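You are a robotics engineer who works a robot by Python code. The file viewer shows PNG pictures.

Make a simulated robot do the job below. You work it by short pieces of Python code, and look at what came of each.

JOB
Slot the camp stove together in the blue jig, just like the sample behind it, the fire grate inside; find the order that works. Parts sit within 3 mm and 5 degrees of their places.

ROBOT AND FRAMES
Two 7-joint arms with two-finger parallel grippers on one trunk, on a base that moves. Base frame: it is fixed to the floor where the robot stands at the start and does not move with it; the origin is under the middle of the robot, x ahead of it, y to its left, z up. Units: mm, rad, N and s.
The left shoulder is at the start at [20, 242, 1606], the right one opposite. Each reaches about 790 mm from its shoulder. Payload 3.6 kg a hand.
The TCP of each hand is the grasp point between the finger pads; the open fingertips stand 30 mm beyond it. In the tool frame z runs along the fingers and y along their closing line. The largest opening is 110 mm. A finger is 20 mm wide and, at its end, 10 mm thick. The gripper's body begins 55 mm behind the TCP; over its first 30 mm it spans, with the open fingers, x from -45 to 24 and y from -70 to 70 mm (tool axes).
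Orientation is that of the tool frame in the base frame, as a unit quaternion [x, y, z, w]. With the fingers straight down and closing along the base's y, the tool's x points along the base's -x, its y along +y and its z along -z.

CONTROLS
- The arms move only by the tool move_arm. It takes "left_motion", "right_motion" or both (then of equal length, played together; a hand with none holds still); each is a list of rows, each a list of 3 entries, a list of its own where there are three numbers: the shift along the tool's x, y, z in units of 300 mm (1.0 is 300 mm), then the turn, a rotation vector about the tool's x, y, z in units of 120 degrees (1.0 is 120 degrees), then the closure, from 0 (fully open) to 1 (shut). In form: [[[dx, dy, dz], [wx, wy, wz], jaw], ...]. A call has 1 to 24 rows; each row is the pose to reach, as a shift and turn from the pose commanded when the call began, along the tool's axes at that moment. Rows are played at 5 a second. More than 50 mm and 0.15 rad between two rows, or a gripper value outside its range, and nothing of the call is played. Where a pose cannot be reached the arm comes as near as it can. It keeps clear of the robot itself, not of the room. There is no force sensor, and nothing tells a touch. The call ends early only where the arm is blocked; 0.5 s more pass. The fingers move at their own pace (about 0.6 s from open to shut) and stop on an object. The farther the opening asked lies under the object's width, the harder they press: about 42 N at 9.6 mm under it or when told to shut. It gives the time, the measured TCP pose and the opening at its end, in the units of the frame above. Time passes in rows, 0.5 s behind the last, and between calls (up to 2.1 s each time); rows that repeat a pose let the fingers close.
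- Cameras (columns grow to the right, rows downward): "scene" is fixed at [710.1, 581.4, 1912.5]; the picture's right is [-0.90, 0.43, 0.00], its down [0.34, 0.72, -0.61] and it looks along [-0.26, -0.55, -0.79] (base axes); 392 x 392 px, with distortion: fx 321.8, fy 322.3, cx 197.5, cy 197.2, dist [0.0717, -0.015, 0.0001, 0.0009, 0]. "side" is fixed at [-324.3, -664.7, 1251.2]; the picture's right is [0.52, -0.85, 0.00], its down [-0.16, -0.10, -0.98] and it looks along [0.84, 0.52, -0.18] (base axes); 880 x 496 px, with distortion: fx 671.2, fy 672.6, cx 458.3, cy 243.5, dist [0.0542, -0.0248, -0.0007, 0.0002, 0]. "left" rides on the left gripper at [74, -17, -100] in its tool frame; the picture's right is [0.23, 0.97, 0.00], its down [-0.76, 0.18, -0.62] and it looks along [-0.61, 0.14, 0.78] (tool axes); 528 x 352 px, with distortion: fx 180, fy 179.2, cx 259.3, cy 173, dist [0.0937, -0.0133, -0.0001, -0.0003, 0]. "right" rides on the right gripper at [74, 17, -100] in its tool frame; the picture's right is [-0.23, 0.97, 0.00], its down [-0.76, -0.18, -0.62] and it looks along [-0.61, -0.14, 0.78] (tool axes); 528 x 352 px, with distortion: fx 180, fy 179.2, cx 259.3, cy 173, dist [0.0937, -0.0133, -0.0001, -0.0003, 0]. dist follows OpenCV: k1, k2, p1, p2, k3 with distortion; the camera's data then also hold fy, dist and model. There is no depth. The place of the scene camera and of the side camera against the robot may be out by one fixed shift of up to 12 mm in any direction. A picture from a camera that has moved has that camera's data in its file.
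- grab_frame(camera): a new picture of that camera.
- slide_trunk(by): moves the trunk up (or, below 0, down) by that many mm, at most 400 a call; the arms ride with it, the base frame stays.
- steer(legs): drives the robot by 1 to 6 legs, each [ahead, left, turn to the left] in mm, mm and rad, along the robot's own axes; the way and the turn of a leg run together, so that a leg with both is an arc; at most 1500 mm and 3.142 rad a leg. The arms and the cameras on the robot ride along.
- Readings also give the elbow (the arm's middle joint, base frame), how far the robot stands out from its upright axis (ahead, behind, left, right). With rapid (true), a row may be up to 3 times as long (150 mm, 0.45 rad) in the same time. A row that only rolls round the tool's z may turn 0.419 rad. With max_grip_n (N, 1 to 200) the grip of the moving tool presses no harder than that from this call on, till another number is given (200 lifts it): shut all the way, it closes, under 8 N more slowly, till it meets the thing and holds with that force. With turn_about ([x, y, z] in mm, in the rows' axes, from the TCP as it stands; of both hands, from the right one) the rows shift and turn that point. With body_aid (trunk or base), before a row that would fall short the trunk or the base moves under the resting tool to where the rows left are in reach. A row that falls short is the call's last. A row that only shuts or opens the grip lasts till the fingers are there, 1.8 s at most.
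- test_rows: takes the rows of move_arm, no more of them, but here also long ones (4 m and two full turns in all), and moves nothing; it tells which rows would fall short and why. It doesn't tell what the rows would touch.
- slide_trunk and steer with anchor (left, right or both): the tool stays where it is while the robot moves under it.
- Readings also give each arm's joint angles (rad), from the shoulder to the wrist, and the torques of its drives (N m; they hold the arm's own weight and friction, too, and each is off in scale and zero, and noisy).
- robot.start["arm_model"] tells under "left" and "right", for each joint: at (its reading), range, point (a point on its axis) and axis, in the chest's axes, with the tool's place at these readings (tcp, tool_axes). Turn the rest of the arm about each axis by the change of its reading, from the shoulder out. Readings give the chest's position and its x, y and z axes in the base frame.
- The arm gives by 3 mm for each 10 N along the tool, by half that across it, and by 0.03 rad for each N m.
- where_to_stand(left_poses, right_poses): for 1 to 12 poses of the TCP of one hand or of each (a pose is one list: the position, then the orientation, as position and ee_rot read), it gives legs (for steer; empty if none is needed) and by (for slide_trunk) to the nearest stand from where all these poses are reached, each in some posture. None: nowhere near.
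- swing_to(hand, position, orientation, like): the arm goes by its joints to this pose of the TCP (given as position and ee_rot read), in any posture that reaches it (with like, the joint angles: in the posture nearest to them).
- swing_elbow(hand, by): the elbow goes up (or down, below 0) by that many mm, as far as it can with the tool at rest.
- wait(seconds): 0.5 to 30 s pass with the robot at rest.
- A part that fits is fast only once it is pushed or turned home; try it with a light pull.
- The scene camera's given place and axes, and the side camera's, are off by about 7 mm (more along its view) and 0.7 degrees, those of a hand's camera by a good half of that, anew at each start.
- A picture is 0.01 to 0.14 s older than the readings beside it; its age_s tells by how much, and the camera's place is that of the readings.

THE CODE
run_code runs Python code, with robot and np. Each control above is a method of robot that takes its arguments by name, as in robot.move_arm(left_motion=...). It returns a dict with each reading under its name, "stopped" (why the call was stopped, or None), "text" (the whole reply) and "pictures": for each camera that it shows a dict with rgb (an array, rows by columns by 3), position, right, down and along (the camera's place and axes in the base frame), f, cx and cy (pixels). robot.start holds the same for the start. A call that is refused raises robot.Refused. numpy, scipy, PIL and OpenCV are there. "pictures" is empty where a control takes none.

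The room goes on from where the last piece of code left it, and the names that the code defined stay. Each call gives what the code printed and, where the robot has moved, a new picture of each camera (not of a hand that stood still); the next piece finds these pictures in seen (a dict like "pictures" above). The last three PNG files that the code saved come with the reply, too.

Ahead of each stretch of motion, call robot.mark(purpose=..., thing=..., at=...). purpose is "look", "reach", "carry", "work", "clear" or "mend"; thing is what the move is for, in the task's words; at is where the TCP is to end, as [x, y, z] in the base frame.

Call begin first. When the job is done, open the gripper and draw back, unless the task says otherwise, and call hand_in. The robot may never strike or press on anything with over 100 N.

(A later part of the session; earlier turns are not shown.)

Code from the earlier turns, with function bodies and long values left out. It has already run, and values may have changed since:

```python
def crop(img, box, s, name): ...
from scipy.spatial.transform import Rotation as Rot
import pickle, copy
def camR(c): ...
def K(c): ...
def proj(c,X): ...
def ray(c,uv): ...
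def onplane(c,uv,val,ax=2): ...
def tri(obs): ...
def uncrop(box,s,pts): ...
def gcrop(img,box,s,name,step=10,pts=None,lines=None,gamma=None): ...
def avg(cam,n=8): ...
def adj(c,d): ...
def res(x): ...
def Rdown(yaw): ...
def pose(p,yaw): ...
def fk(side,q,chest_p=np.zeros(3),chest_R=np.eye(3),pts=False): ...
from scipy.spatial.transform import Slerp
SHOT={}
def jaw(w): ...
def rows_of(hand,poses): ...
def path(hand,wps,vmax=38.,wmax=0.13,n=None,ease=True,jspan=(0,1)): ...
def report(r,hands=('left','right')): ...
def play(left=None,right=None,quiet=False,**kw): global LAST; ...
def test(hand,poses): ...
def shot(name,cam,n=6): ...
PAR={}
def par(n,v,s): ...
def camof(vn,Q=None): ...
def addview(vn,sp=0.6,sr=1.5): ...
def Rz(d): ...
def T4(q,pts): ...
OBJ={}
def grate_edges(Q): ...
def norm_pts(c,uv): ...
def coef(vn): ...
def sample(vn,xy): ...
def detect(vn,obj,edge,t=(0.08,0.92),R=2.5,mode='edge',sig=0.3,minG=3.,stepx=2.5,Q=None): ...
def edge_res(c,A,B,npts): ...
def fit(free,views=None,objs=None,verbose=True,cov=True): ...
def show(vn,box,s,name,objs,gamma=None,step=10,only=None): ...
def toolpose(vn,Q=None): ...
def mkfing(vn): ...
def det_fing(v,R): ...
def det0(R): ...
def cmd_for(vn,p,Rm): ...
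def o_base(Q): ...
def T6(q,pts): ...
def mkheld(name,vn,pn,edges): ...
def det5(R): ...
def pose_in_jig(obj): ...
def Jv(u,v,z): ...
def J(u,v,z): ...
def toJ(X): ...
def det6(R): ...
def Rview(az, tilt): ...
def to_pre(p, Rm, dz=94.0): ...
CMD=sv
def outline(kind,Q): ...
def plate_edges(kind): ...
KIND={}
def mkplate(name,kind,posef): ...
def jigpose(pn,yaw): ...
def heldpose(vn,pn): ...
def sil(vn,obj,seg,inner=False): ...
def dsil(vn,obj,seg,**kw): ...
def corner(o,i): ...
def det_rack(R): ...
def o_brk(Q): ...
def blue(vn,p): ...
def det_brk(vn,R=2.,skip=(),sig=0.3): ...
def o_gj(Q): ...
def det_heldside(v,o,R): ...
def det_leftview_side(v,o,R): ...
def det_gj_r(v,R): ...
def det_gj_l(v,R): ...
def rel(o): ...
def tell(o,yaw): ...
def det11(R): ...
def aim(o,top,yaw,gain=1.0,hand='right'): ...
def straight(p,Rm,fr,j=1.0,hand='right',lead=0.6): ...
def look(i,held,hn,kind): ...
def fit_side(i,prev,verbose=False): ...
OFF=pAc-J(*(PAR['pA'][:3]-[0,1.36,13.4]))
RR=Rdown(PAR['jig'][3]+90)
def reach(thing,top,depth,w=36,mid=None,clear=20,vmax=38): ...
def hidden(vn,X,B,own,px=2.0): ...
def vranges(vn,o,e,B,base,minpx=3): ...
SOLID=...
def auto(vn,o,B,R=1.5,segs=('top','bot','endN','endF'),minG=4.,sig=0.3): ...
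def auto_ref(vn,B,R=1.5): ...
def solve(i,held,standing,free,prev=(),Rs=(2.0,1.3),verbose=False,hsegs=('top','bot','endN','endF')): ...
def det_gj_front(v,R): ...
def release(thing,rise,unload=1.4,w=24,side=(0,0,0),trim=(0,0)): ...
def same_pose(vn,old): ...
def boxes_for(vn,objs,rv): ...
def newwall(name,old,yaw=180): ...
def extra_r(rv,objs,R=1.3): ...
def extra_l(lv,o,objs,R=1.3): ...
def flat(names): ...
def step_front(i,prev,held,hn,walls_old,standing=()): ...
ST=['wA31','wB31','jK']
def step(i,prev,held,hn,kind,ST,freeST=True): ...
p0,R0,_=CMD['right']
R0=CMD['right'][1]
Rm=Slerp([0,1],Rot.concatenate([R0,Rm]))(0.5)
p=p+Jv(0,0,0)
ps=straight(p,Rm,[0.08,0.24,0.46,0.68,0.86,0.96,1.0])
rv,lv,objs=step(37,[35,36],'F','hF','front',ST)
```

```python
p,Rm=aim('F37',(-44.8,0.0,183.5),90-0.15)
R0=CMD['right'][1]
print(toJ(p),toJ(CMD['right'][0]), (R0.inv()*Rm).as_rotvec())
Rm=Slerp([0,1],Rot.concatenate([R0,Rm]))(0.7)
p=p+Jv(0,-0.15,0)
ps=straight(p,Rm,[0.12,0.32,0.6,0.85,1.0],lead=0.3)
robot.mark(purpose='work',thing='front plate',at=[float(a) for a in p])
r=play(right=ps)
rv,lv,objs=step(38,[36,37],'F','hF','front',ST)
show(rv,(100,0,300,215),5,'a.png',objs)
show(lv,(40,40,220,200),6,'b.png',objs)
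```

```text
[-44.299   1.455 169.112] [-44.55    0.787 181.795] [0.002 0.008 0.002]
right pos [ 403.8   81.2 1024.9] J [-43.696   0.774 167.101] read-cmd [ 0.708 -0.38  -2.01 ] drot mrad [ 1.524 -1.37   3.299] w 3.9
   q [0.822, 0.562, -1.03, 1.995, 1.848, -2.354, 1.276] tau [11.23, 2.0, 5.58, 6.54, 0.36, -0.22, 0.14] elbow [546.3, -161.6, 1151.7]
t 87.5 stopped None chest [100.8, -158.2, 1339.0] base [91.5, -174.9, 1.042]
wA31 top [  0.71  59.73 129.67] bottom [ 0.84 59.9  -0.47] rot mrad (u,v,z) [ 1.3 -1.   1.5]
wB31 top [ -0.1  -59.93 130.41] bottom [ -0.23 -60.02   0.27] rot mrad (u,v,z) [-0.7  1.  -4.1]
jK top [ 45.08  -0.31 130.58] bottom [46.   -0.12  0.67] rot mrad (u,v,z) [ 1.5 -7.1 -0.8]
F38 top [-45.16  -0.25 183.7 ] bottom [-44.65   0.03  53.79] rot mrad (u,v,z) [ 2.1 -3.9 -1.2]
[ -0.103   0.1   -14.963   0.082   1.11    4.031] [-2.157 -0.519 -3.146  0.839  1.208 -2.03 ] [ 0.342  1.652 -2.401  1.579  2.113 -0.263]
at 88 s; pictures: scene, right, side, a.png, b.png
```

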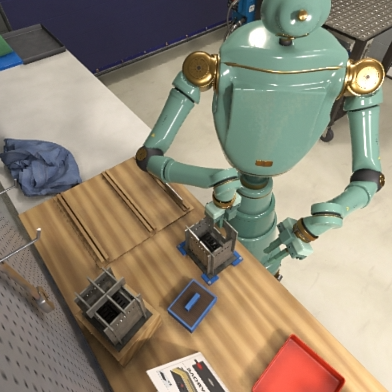

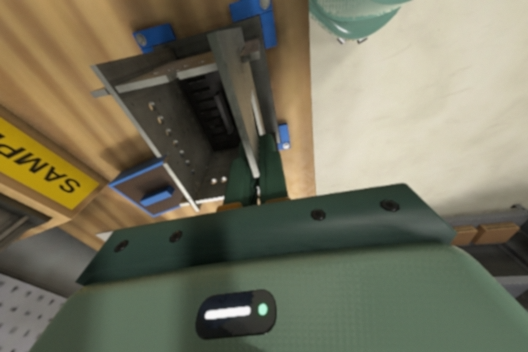

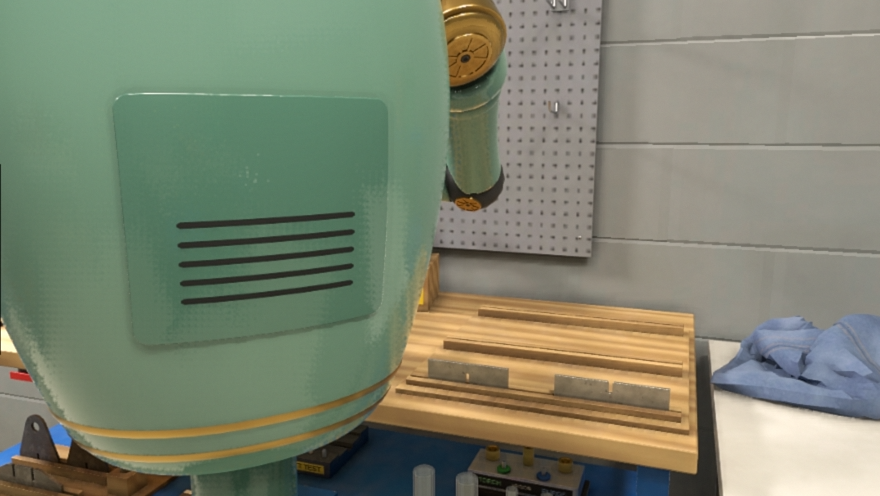

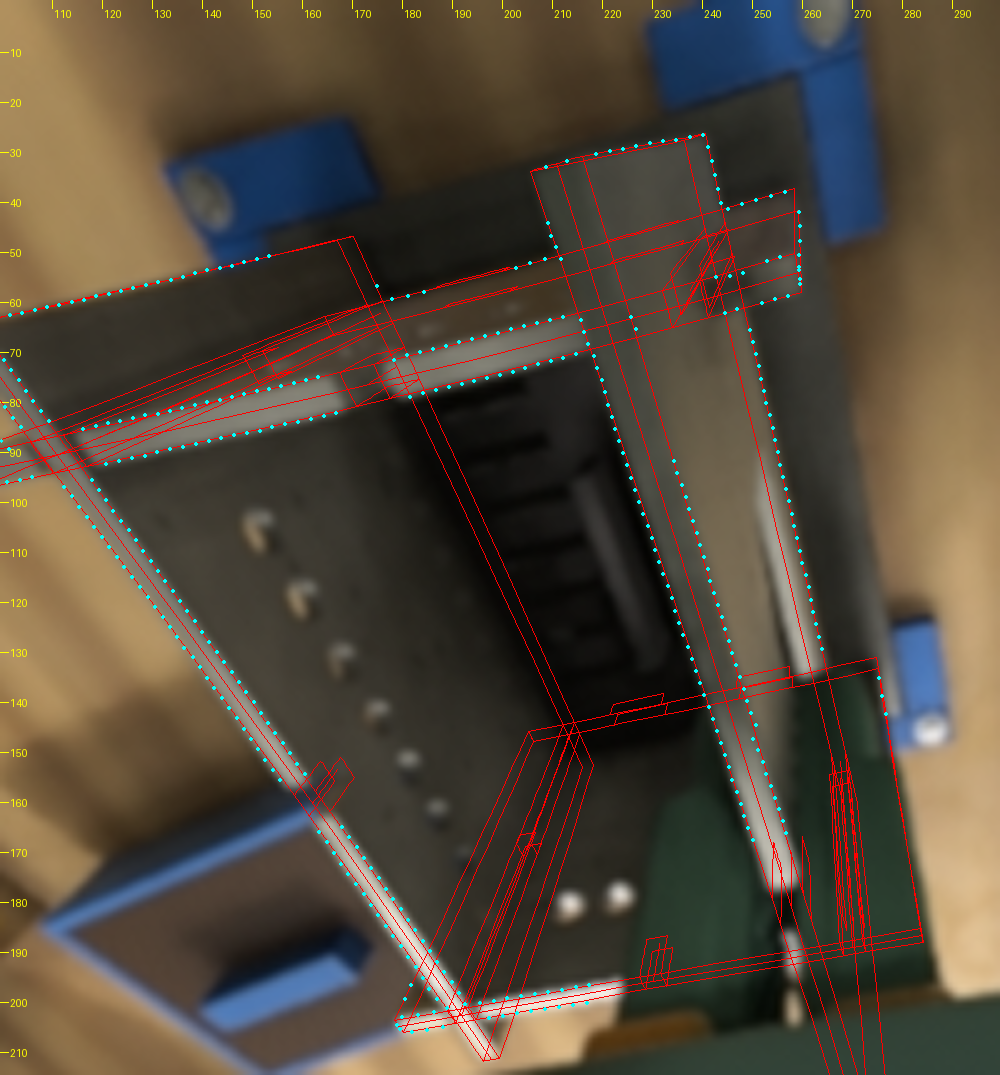

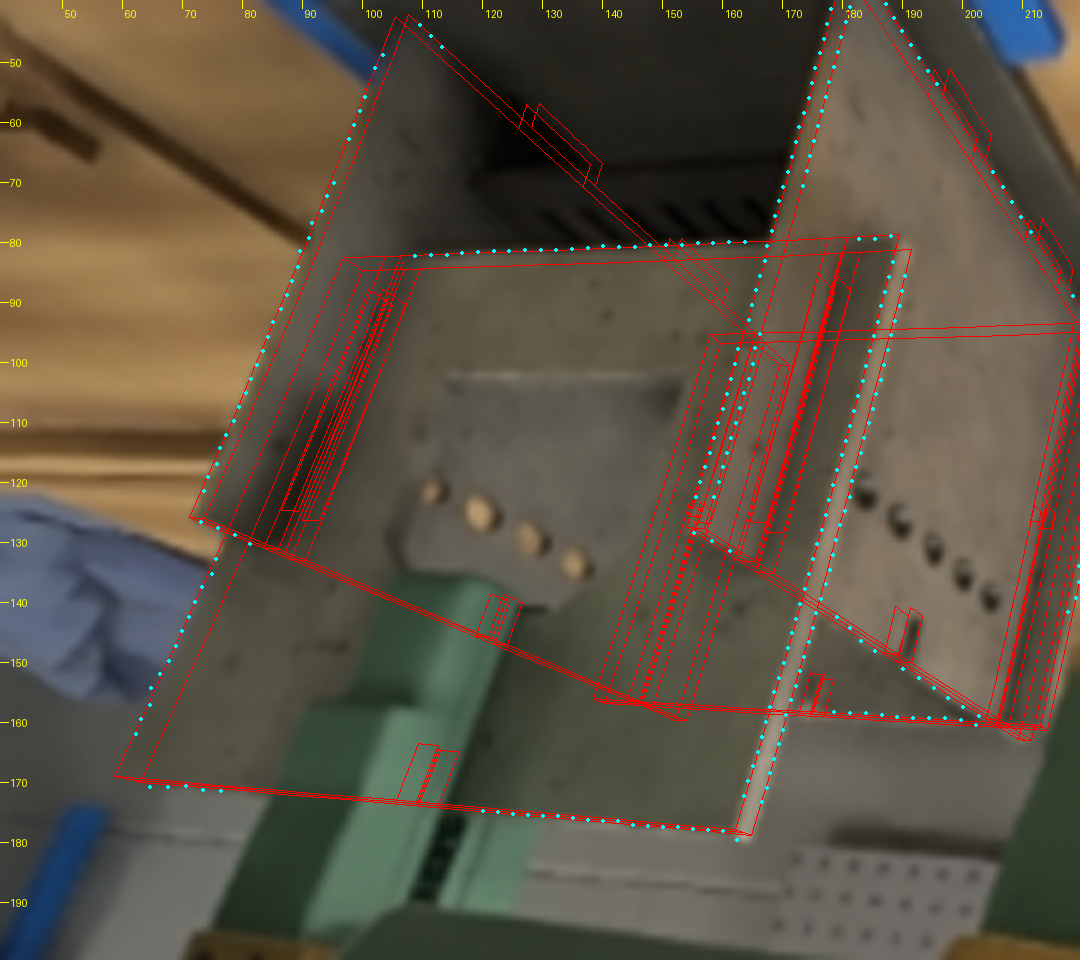

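```python
p,Rm=aim('F38',(-45.0,0.0,128.4),90-0.12)
R0=CMD['right'][1]
print(toJ(p),toJ(CMD['right'][0]), (R0.inv()*Rm).as_rotvec())
ps=straight(p,Rm,[0.1,0.26,0.44,0.62,0.77,0.88,0.95,0.985,1.0])
robot.mark(purpose='work',thing='front plate',at=[float(a) for a in p])
r=play(right=ps)
rv,lv,objs=step(39,[37,38],'F','hF','front',ST)
show(rv,(40,0,300,250),4,'a.png',objs)
show(lv,(60,10,240,180),6,'b.png',objs)
```

```text
[-44.194   1.52  113.801] [-44.299   1.305 169.112] [-0.004  0.002  0.001]
right pos [403.   82.2 973.5] J [-44.248   1.93  115.701] read-cmd [-0.146  0.386  1.9  ] drot mrad [-0.19  -0.951  7.039] w 3.9
   q [0.665, 0.511, -0.97, 1.899, 1.623, -2.262, 1.093] tau [9.06, 1.63, 3.31, 6.89, 0.29, -0.09, 0.04] elbow [521.9, -176.8, 1114.2]
t 89.4 stopped None chest [100.6, -158.5, 1339.2] base [91.5, -174.9, 1.042]
wA31 top [  0.6   59.6  129.72] bottom [ 0.73 59.93 -0.42] rot mrad (u,v,z) [ 2.5 -0.9  0.2]
wB31 top [ -0.19 -60.02 130.28] bottom [ -0.32 -60.06   0.14] rot mrad (u,v,z) [-0.4  1.  -4.6]
jK top [ 45.1   -0.41 130.38] bottom [45.81 -0.25  0.47] rot mrad (u,v,z) [ 1.3 -5.4 -1.3]
F39 top [-44.92   0.15 130.13] bottom [-45.16   0.05   0.22] rot mrad (u,v,z) [-0.8  1.9 -2.5]
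[ -0.116   0.093 -14.837   0.677   1.131   4.385] [-1.994  0.438 -0.685  1.461  1.39  -0.792] [ 0.296  0.798 -1.708  0.257  0.972 -0.229]
at 89 s; pictures: scene, right, side, a.png, b.png
```

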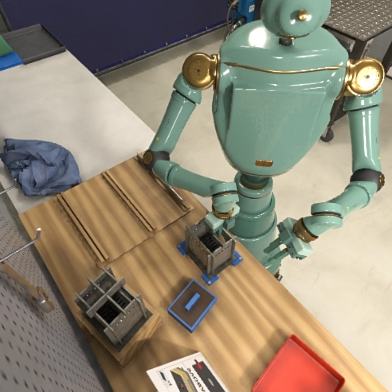

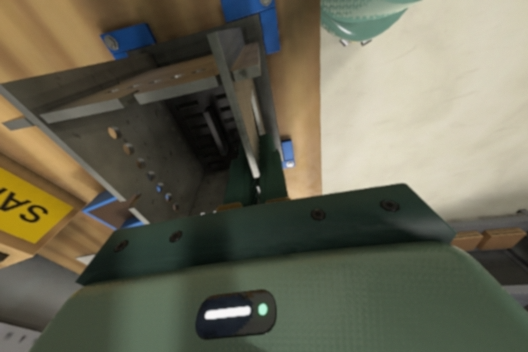

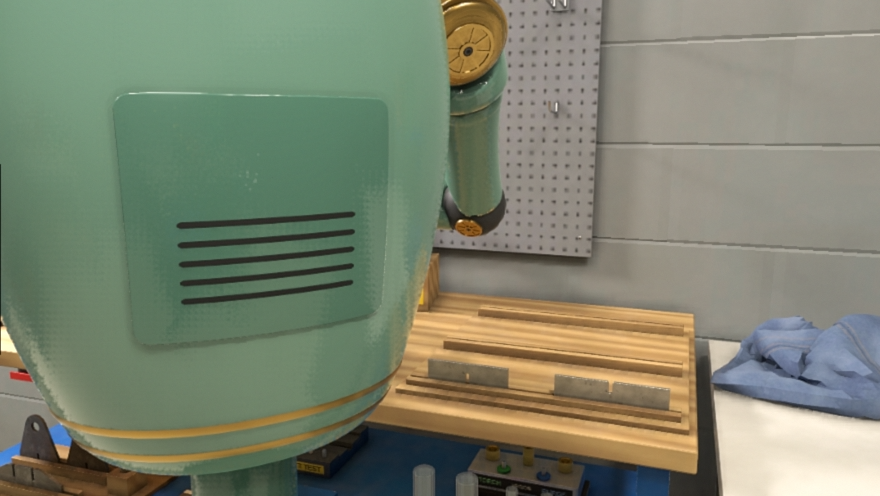

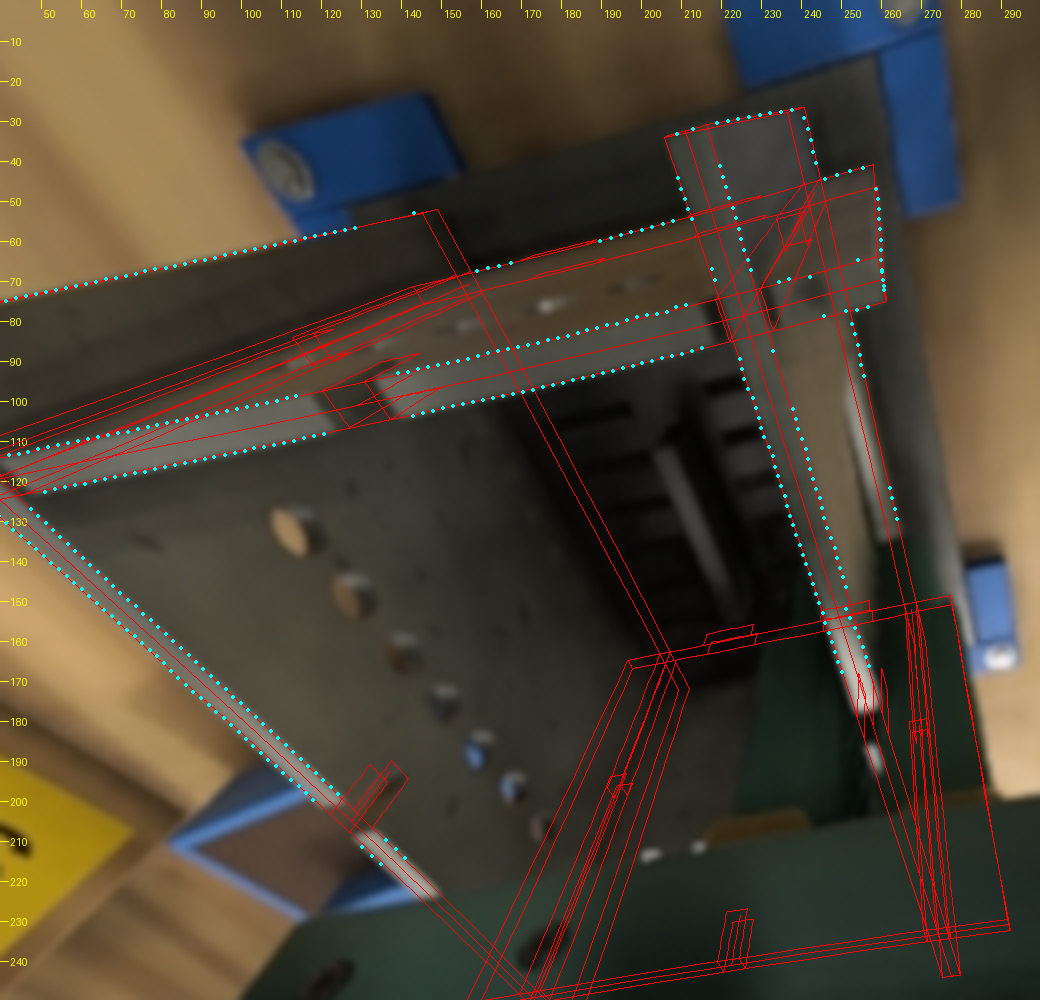

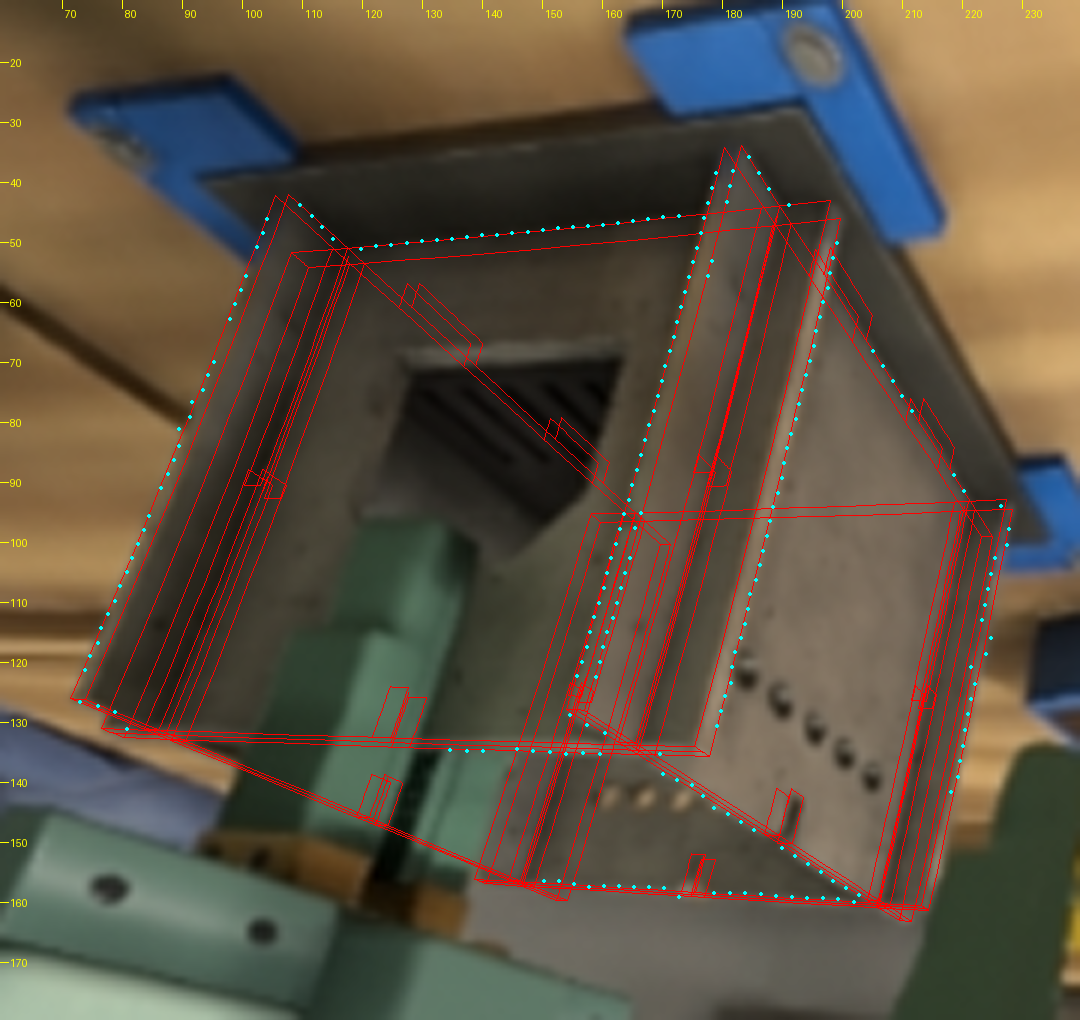

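```python
p0,Rc,_=CMD['right']; p1=p0+Jv(0,0.2,2.2); pe=p1+[0,0,62]+Jv(3,-16,0)
psr=[(p1,Rc,1.0),(p1,Rc,jaw(7.5)),(p1+[0,0,2],Rc,jaw(11)),(p1+[0,0,8],Rc,jaw(24))]
sv=copy.deepcopy(CMD['right']); CMD['right']=list(psr[-1])
psr+=path('right',[(p1+[0,0,52],Rc,jaw(24)),(pe,Rc,jaw(26))],vmax=24,ease=False)
CMD['right']=list(psr[-1])
pg=J(-49.65,-489.7,37.8+9.5)+OFF; pa=pg+[0,0,40]
sl=Slerp([0,1],Rot.concatenate([Rc,RR]))
ps=path('right',[(J(-8,-130,176)+OFF,sl(0.5),jaw(32)),(J(18,-290,142)+OFF,RR,jaw(36)),(J(-30,-455,104)+OFF,RR,jaw(36)),(pa,RR,jaw(36))],vmax=38)
ps+=[(pa+f*(pg-pa),RR,jaw(36+f*(20-36))) for f in (0.28,0.62,0.88,1.0)]
CMD['right']=sv
for a in psr+ps: print(np.round(toJ(a[0]),1), round(a[2],2))
print(len(psr),len(ps))
t=test('right',psr[3:4]+psr[-1:]+ps)
print(t['text'])
```

```text
[-44.2   1.7 116. ] 1.0
[-44.2   1.7 116. ] 0.93
[-44.2   1.7 118. ] 0.9
[-44.2   1.7 124. ] 0.78
[-44.2   1.7 148.7] 0.78
[-44.2   1.7 166.7] 0.78
[-41.2 -14.3 178. ] 0.76
[-37.7 -24.3 178. ] 0.76
[-27.7 -54.4 177.8] 0.74
[-15.8 -94.7 177.1] 0.73
[  -5.9 -135.   176.1] 0.71
[   5.4 -175.9  170.7] 0.7
[  16.2 -217.1  161.1] 0.69
[  21.4 -257.6  150.1] 0.68
[  16.4 -296.6  140.4] 0.67
[   6.3 -336.2  132.3] 0.67
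[  -5.  -376.5  124.2] 0.67
[ -17.2 -416.2  115.1] 0.67
[ -29.9 -454.   104. ] 0.67
[ -43.9 -479.5   92.1] 0.67
[ -49.2 -487.6   87.7] 0.67
[ -49.2 -487.6   76.5] 0.71
[ -49.2 -487.6   62.9] 0.76
[ -49.2 -487.6   52.5] 0.8
[ -49.2 -487.6   47.7] 0.82
7 18
every row is in reach
every row is in reach
at 89 s; pictures: scene, side
```

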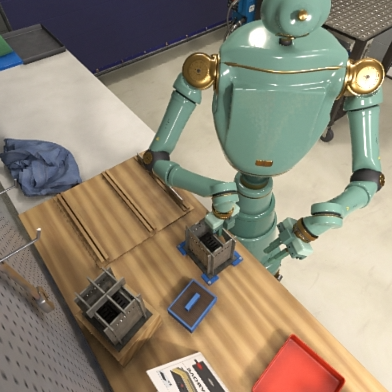

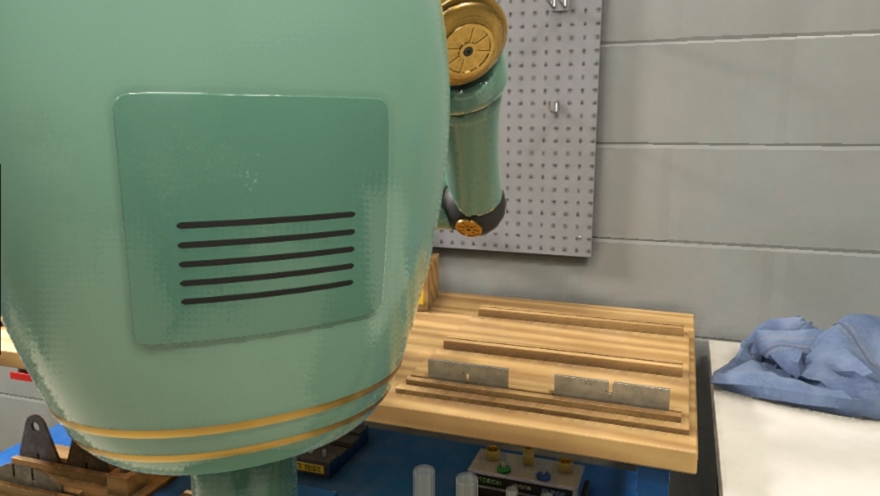

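```python
robot.mark(purpose='clear',thing='front plate',at=[float(a) for a in pe])
r=play(right=psr)
if not r['stopped']:
    robot.mark(purpose='reach',thing='long bar',at=[float(a) for a in pg])
    r=play(right=ps)
    shot('r40','right'); addview('r40',1.5,3); shot('l40','left'); addview('l40',1.5,3); same_pose('l40','l39')
    mkplate('L','long',jigpose('pL',90))
    show('r40',(150,0,400,215),4,'a.png',['L'])
    gcrop(SHOT['l40']['rgb'],(60,0,260,175),5,'b.png')
```

```text
right pos [ 409.5   66.9 1033.6] J [-41.395 -14.447 175.801] read-cmd [-0.158 -0.209 -2.2  ] drot mrad [-3.316  1.543  7.041] w 25.2
   q [0.815, 0.611, -1.009, 2.051, 1.902, -2.377, 1.299] tau [10.13, 2.22, 3.99, 5.05, 0.42, -0.21, 0.2] elbow [555.3, -176.4, 1160.4]
t 91.4 stopped None chest [100.4, -157.9, 1339.4] base [91.5, -174.9, 1.042]
right pos [ 510.4 -395.5  904.1] J [ -48.22  -487.679   46.301] read-cmd [ 0.955  0.173 -1.396] drot mrad [-6.269  4.974  6.111] w 19.9
   q [0.269, 1.785, -1.806, 2.154, 0.106, -0.431, 0.867] tau [-0.01, 16.72, -0.78, 2.52, 0.4, -0.2, 0.11] elbow [578.8, -436.3, 1375.1]
t 96.6 stopped None chest [100.6, -158.6, 1339.1] base [91.5, -174.9, 1.042]
at 97 s; pictures: scene, right, side, a.png, b.png
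```

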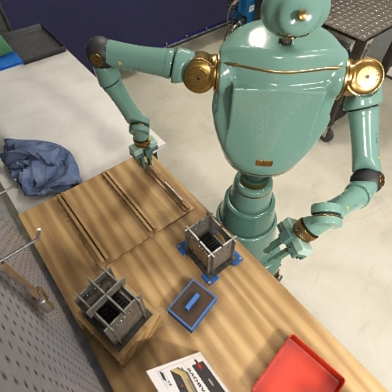

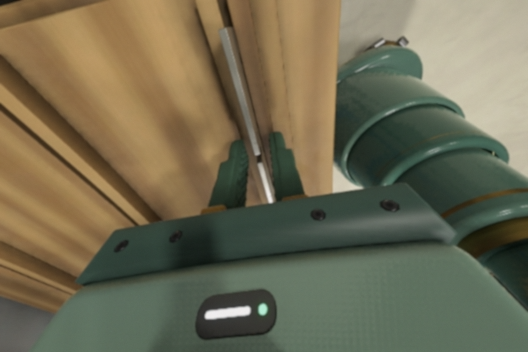

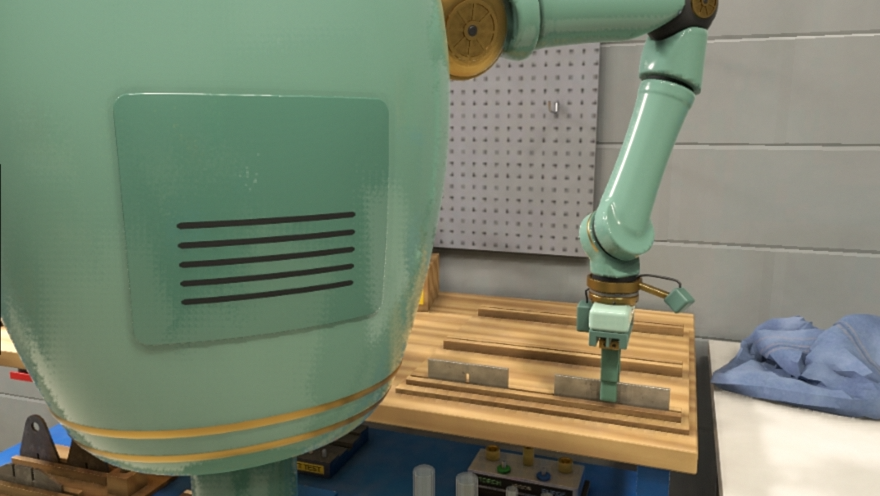

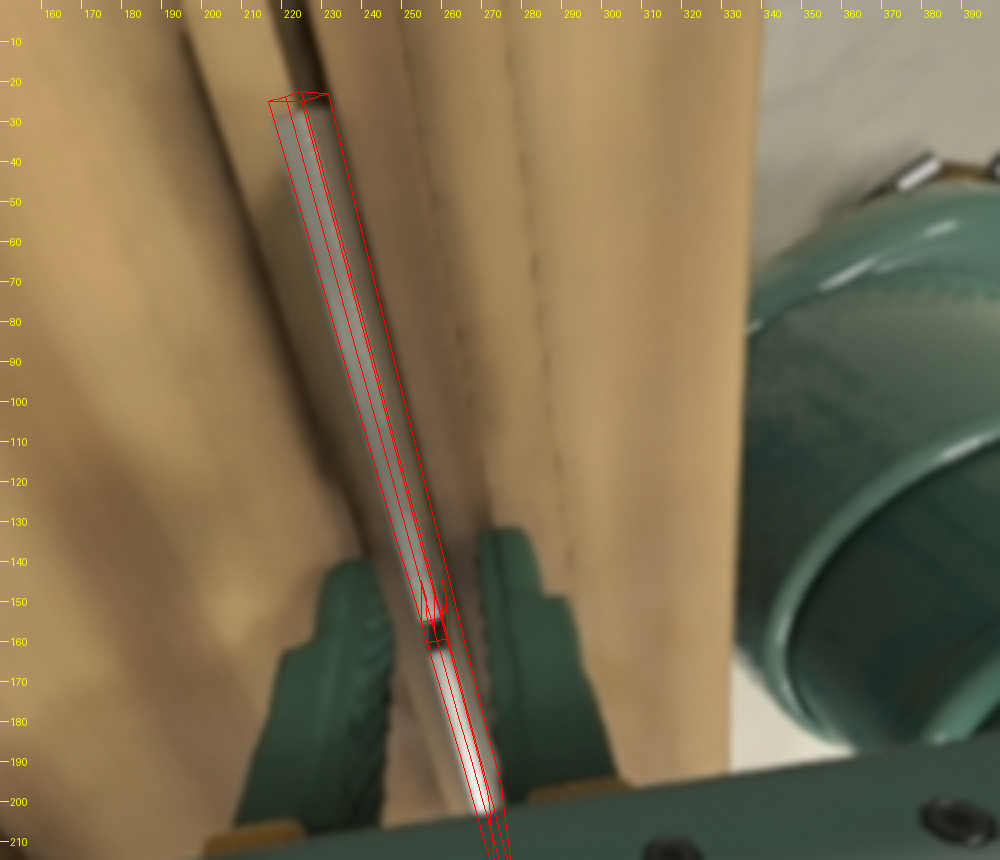

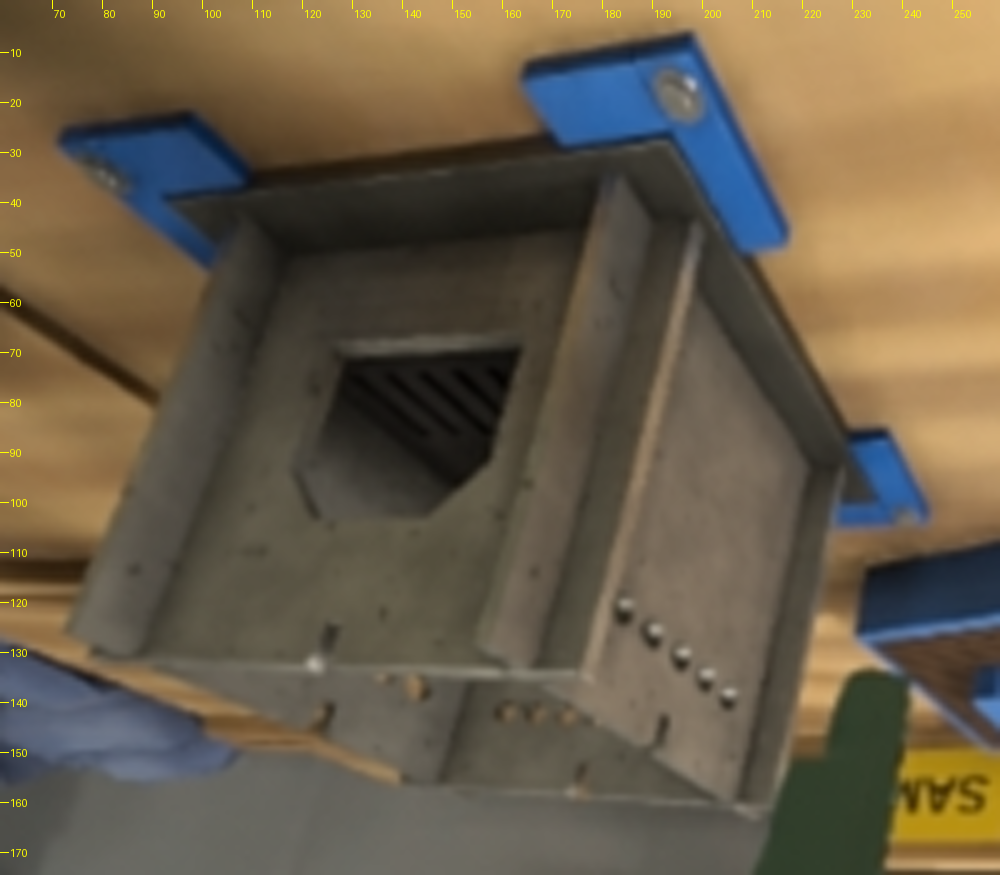

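```python
p0,Rc,_=CMD['right']
r=play(right=[(p0,Rc,1.0)])
shot('r41','right'); addview('r41',1.5,3)
par('hL',[-0.5,0.15,8.5,0.5,0,4],[3,0.15,2,1.5,8,1.5]); mkplate('L41','long',heldpose('r41','hL'))
print(list(OBJ['L41'](PAR).keys()))
print(SOLID)
show('r41',(180,0,330,215),5,'a.png',['L41'])
pt=J(0,0,141+30+8.5)+OFF
wps=[(p0+[0,0,24],RR,1.0),(J(-12,-420,104)+OFF,RR,1.0),(J(26,-290,152)+OFF,RR,1.0),(J(18,-160,186)+OFF,RR,1.0),(pt+Jv(2,-24,4),RR,1.0),(pt,RR,1.0)]
ps=path('right',wps,vmax=38)
for a in ps: print(np.round(toJ(a[0]),1))
t=test('right',ps)
```

```text
right pos [ 512.1 -395.6  906. ] J [ -46.588 -488.162   48.201] read-cmd [2.655 0.073 0.504] drot mrad [-2.486 -3.133 -1.077] w 3.7
   q [0.281, 1.785, -1.822, 2.157, 0.082, -0.44, 0.89] tau [-0.29, 16.99, -0.92, 2.43, 0.37, -0.09, 0.11] elbow [577.2, -436.8, 1371.2]
t 97.2 stopped None chest [100.5, -158.6, 1339.1] base [91.5, -174.9, 1.042]
['top+', 'top-', 'bot+', 'bot-', 'endN+', 'endN-', 'endF+', 'endF-', 'na+', 'na-', 'nb+', 'nb-', 'ne+', 'ne-', 'nc', 'topc', 'xtN', 'xtF', 'xbN', 'xna', 'xnb']
{('side', 'top'): [(0.015, 0.085), (0.17, 0.455), (0.545, 0.83), (0.915, 0.985)], ('side', 'bot'): [(0.02, 0.22), (0.42, 0.58), (0.78, 0.98)], ('front', 'top'): [(0.02, 0.46), (0.54, 0.98)], ('front', 'bot'): [(0.012, 0.065), (0.135, 0.865), (0.935, 0.988)], ('long', 'top'): [(0.02, 0.46), (0.54, 0.98)], ('long', 'bot'): [(0.02, 0.98)], ('short', 'top'): [(0.02, 0.98)], ('short', 'bot'): [(0.02, 0.45), (0.55, 0.98)]}
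[ -49.2 -487.6   58.9]
[ -46.7 -483.7   79.8]
[ -26.6 -449.9   94.4]
[  -9.2 -410.9  107.3]
[   2.2 -376.   121.2]
[  12.8 -340.3  134.6]
[  22.5 -304.3  147.1]
[  29.4 -268.3  159. ]
[  28.2 -230.7  172.1]
[  22.8 -192.2  182.7]
[  18.1 -153.6  186.4]
[  13.8 -114.8  186.2]
[  8.7 -75.7 185.6]
[  4.  -36.6 184.5]
[  1.2  -7.6 181.9]
[  0.5   2.1 179.9]
every row is in reach
at 97 s; pictures: scene, right, side, a.png
```

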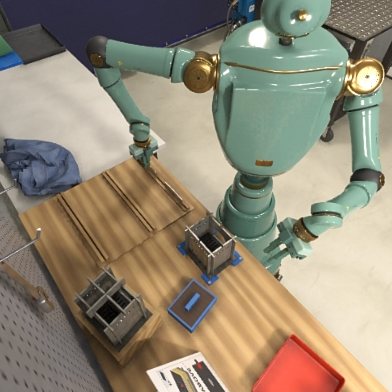

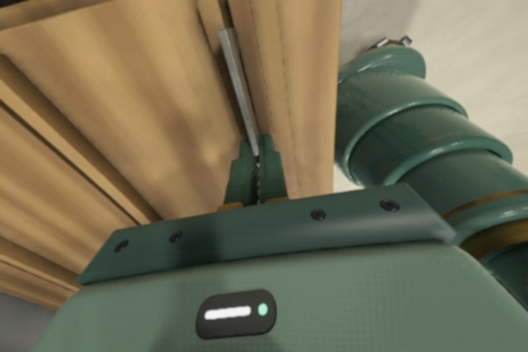

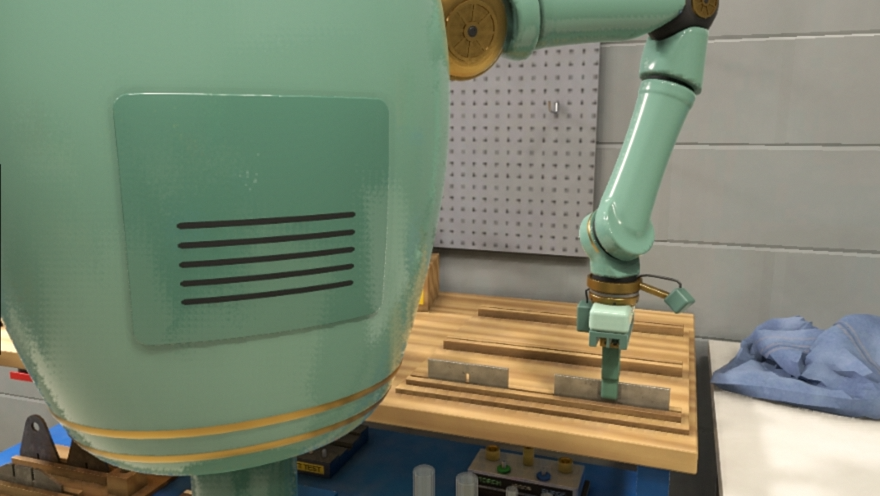

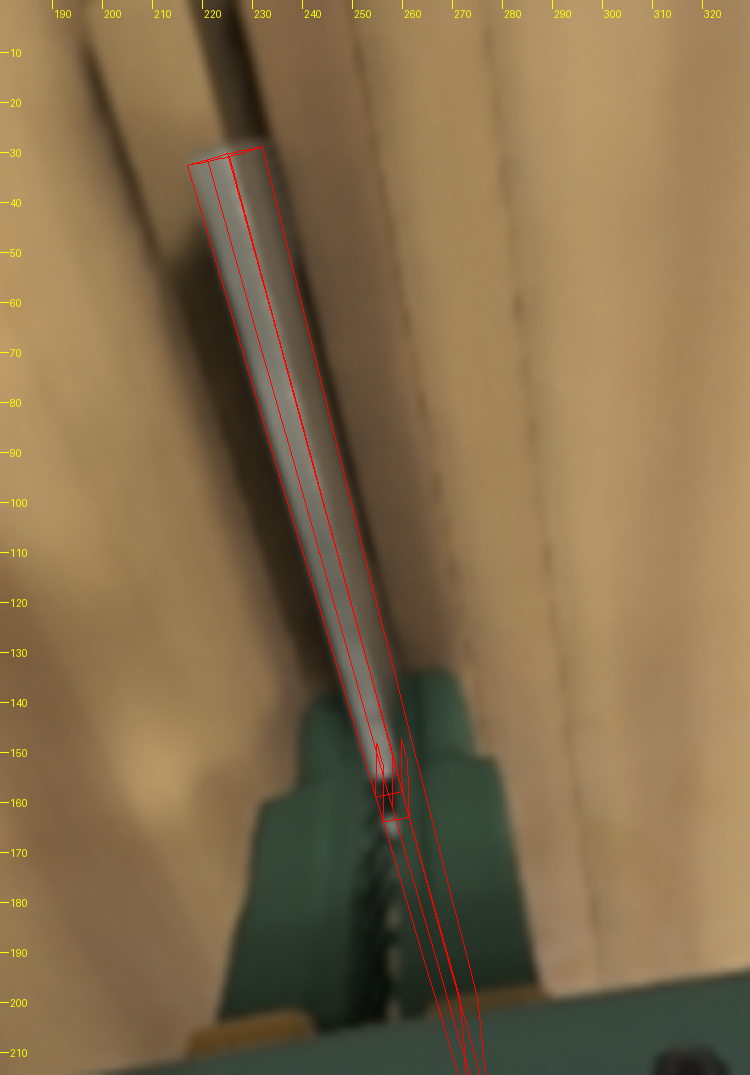

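```python
wps=[(p0+Jv(2,0,26),RR,1.0),(J(-12,-420,106)+OFF,RR,1.0),(J(26,-290,154)+OFF,RR,1.0),(J(18,-160,188)+OFF,RR,1.0),(pt+Jv(2,-24,6),RR,1.0),(pt+[0,0,1.5],RR,1.0)]
ps=path('right',wps,vmax=38)
t=test('right',ps)
if 'every row' in t['text']:
    robot.mark(purpose='carry',thing='long bar',at=[float(a) for a in ps[-1][0]])
    r=play(right=ps)
    par('hL',[0.3,0.15,9.5,0.5,0,4],[3,0.15,2,1.5,15,1.5])
    rv,lv,ob=look(42,'L','hL','long'); same_pose(lv,'l39')
    par('jF',[-44.95,0.1,130.1,-0.5,1,-2.],[0.4,0.5,0.4,3,2,2]); mkplate('jF','front',jigpose('jF',90))
    ST=['wA31','wB31','jK','jF']
    show(rv,(140,0,400,215),4,'a.png',ST+['L42'])
    show(lv,(60,60,260,220),5,'b.png',ST+['L42'])
```

```text
every row is in reach
right pos [ 445.7   91.9 1037.4] J [ -0.461   1.672 179.601] read-cmd [-0.807 -0.597 -1.796] drot mrad [-4.051 -1.889 -2.642] w 3.6
   q [0.822, 0.583, -0.92, 1.909, 1.904, -2.41, 1.168] tau [10.6, 3.64, 4.99, 6.0, 0.32, -0.18, 0.14] elbow [551.0, -166.8, 1156.3]
t 101.0 stopped None chest [100.6, -158.3, 1339.4] base [91.5, -174.9, 1.042]
at 101 s; pictures: scene, right, side, a.png, b.png
```

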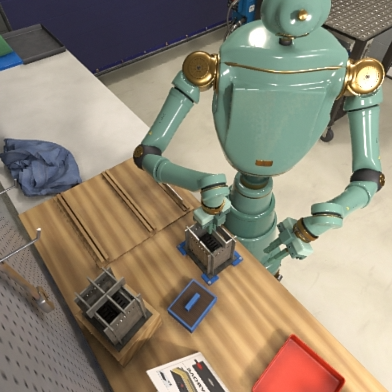

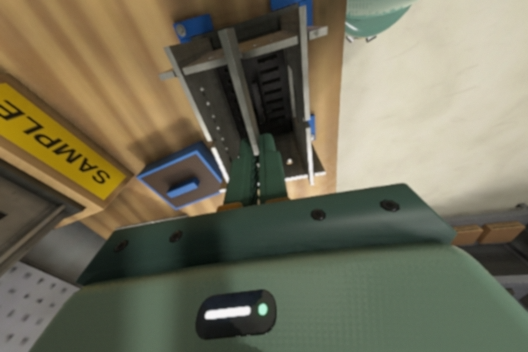

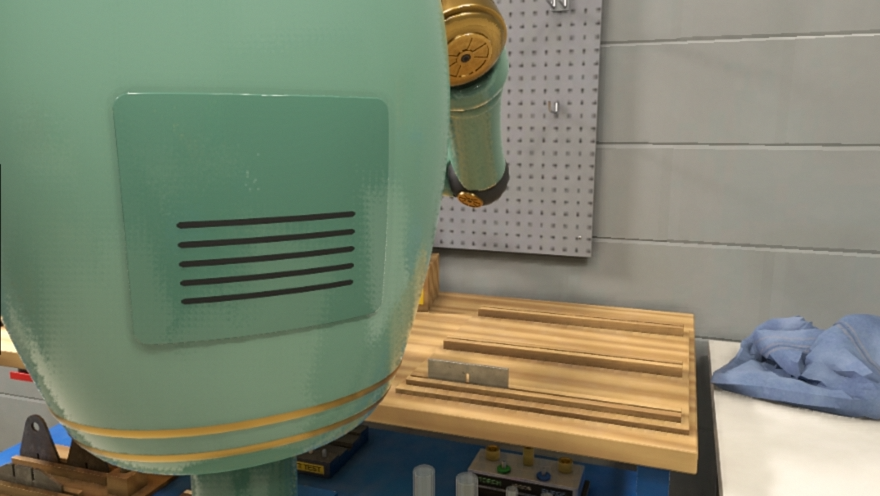

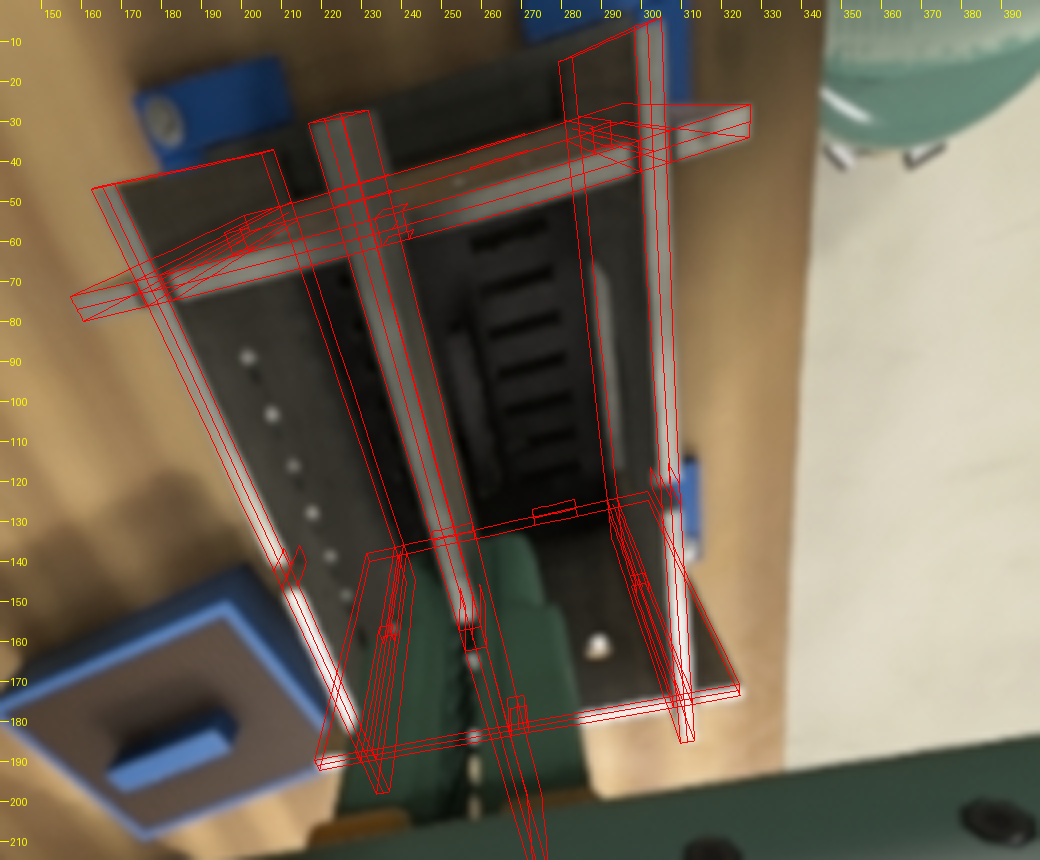

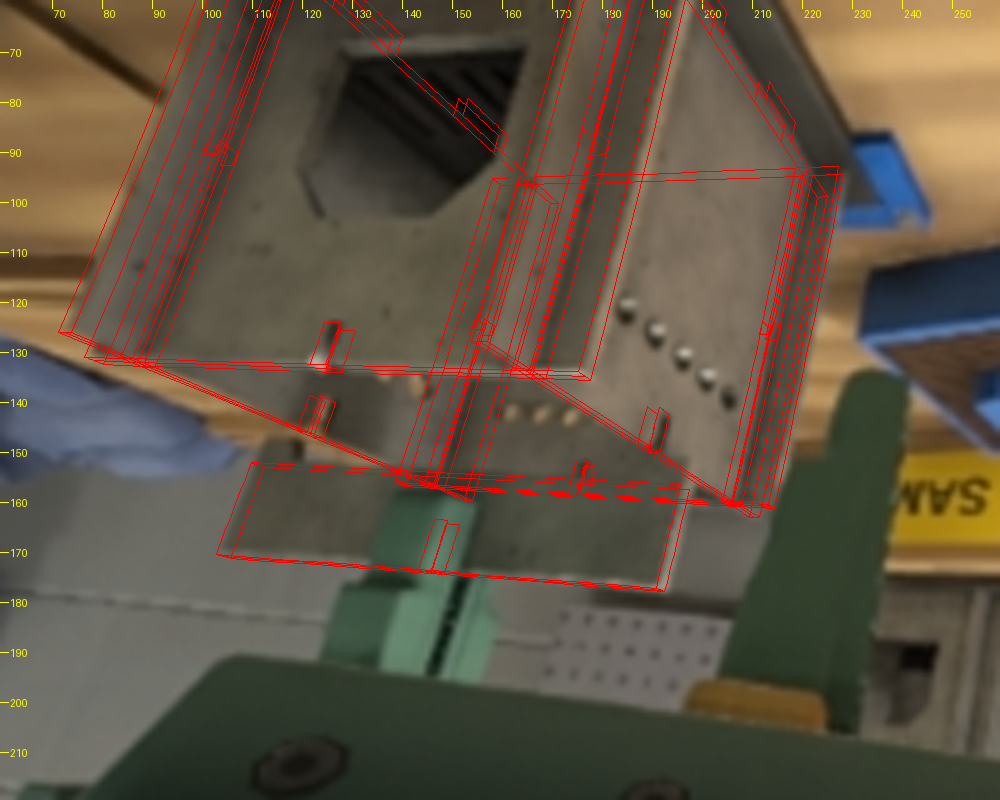

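```python
par('jK',PAR['jK'],[0.4,0.5,0.4,3,2,2])
solve(42,'L',ST,['hL'],Rs=(3,2))
_,_,objs=solve(42,'L',ST,['hL']+ST,Rs=(1.5,1.3)); extra_r(rv,objs)
vs=['r42','l42','r31','l31']; fit(['v_'+v for v in vs]+['hL']+ST,views=vs)
for o in ST: tell(o,180 if KIND[o]=='side' else 90)
tell('L42',90)
show(rv,(150,0,340,215),5,'a.png',objs)
show(lv,(60,60,260,220),5,'b.png',objs)
```

```text
v_r42 [-0.93 -0.9  -1.7  -1.43  1.91 -2.41] +- [0.32 0.34 0.24 1.34 1.12 0.91]
v_l42 [ 0.21  0.74 -1.3  -0.05  0.31 -1.9 ] +- [0.47 0.61 0.5  1.64 1.48 1.14]
v_r31 [-1.14 -0.14 -0.67  1.55  1.71 -4.24] +- [0.33 0.36 0.36 1.44 1.16 1.02]
v_l31 [ 0.05  0.4  -1.39  1.24  0.35 -0.81] +- [0.51 0.7  0.51 1.83 1.71 1.23]
hL [ 0.27  0.07 10.84 -0.41 -5.67  4.01] +- [0.07 0.09 0.35 1.43 3.75 1.26]
wA31 [  0.12  60.13 129.8   -0.23  -0.76  -1.92] +- [0.17 0.24 0.18 2.2  1.3  2.91]
wB31 [ -0.13 -60.08 130.33   1.36   0.69  -1.84] +- [0.16 0.18 0.17 1.49 1.35 1.17]
jK [ 45.18  -0.5  130.79   1.89  -4.55  -2.14] +- [0.17 0.18 0.28 1.95 1.22 1.45]
jF [-45.03   0.21 130.02  -0.3    1.88  -2.79] +- [0.16 0.22 0.24 2.63 1.36 1.47]
l31 brk.NRub:-0.00/0.07(8) brk.NRvt:0.10/0.07(9) brk.NRevb:0.13/0.07(3) brk.NLub:-0.19/0.05(10) brk.NLeut:0.00/0.21(2) brk.NLevt:0.09/0.02(3) brk.FLut:0.03/0.03(5) brk.FLeub:0.02/0.01(2) wA31.top+:-0.11/0.38(19) wA31.bot-:-0.05/0.06(16) wA31.endF+:-0.11/0.11(33) wA31.endF-:0.10/0.07(36) wB31.top+:0.27/0.45(25) wB31.bot-:-0.21/0.21(6) wB31.endF+:0.19/0.13(29) jK.top-:-0.01/0.66(16) jK.bot+:0.59/0.00(1) jK.endF-:-0.34/0.64(18) 
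l42 brk.NRub:0.14/0.08(8) brk.NRvt:0.01/0.08(9) brk.NRevb:0.11/0.06(3) brk.NLub:-0.24/0.06(10) brk.NLeut:0.11/0.27(2) brk.NLevt:0.09/0.05(3) brk.FLut:0.05/0.11(5) brk.FLeub:0.05/0.04(2) wA31.top+:-0.17/0.23(12) wA31.bot-:-0.09/0.06(10) wA31.endF+:-0.07/0.11(34) wA31.endF-:-0.00/0.20(22) wB31.top+:0.39/0.21(17) wB31.bot-:-0.18/0.12(4) wB31.endF+:0.05/0.17(32) jK.bot+:0.62/0.00(1) jK.endF-:-0.42/0.62(18) jF.top-:0.03/0.40(25) jF.bot+:0.02/0.11(23) jF.endF-:0.18/0.14(34) L42.top-:-0.42/0.56(22) L42.bot+:0.10/0.26(23) L42.endN+:0.07/0.04(6) L42.endF-:0.27/0.08(6) 
r31 brk.NRut:0.02/0.05(10) brk.NLut:0.13/0.04(6) brk.FRut:0.04/0.11(11) brk.FRvt:0.14/0.14(9) brk.FLut:-0.07/0.29(6) base.N:-0.18/0.27(20) base.F:0.76/0.16(13) wA31.endN+:0.28/0.24(15) wA31.endF+:-0.02/0.09(24) wB31.top-:0.15/0.28(52) wB31.top+:-0.24/0.13(56) wB31.bot+:0.45/0.45(19) wB31.endN+:0.07/0.21(8) wB31.endF+:-0.12/0.27(15) jK.top-:0.42/0.24(43) jK.top+:-0.29/0.19(45) jK.bot+:-0.14/0.37(4) jK.endN-:-0.26/0.14(6) jK.endN+:0.07/0.25(6) wB31.xtN:0.23/0.03(2) 
r42 brk.NRut:0.03/0.05(8) brk.NLut:0.07/0.04(6) brk.FRut:-0.02/0.21(4) brk.FRvt:-0.16/0.10(11) base.R:0.00/0.11(6) wA31.top-:0.32/0.07(12) wA31.top+:-0.48/0.10(12) wA31.endN+:0.05/0.25(3) wA31.endF+:-0.35/0.13(10) wB31.top-:0.18/0.16(48) wB31.top+:-0.24/0.18(44) wB31.bot+:-0.14/0.07(13) wB31.endN+:-0.09/0.51(4) wB31.endF+:0.15/0.28(4) jK.top-:0.15/0.23(45) jK.top+:-0.27/0.10(43) jK.bot+:-0.05/0.10(4) jK.endN+:0.16/0.18(10) jF.top+:-0.15/0.31(55) jF.top-:0.14/0.16(55) jF.bot-:0.02/0.52(4) jF.endN-:0.03/0.00(1) L42.top-:0.36/0.22(43) L42.top+:-0.02/0.21(45) L42.bot+:-0.33/0.20(30) L42.endN+:-0.18/0.11(2) L42.xtN:0.09/0.09(2) wA31.xtF:0.48/0.06(2) wB31.xtN:-0.13/0.03(2) wB31.xtF:-0.01/0.03(2) 
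wA31 top [  0.12  60.13 129.8 ] bottom [ 0.22 60.1  -0.34] rot mrad (u,v,z) [-0.2 -0.8 -1.9]
wB31 top [ -0.13 -60.08 130.33] bottom [ -0.22 -59.9    0.19] rot mrad (u,v,z) [ 1.4  0.7 -1.8]
jK top [ 45.18  -0.5  130.79] bottom [45.77 -0.26  0.88] rot mrad (u,v,z) [ 1.9 -4.6 -2.1]
jF top [-45.03   0.21 130.02] bottom [-45.27   0.17   0.11] rot mrad (u,v,z) [-0.3  1.9 -2.8]
L42 top [ -0.13  -0.27 170.21] bottom [ -0.13  -0.16 140.21] rot mrad (u,v,z) [ 3.8  0.1 -1.7]
at 101 s; pictures: a.png, b.png
```

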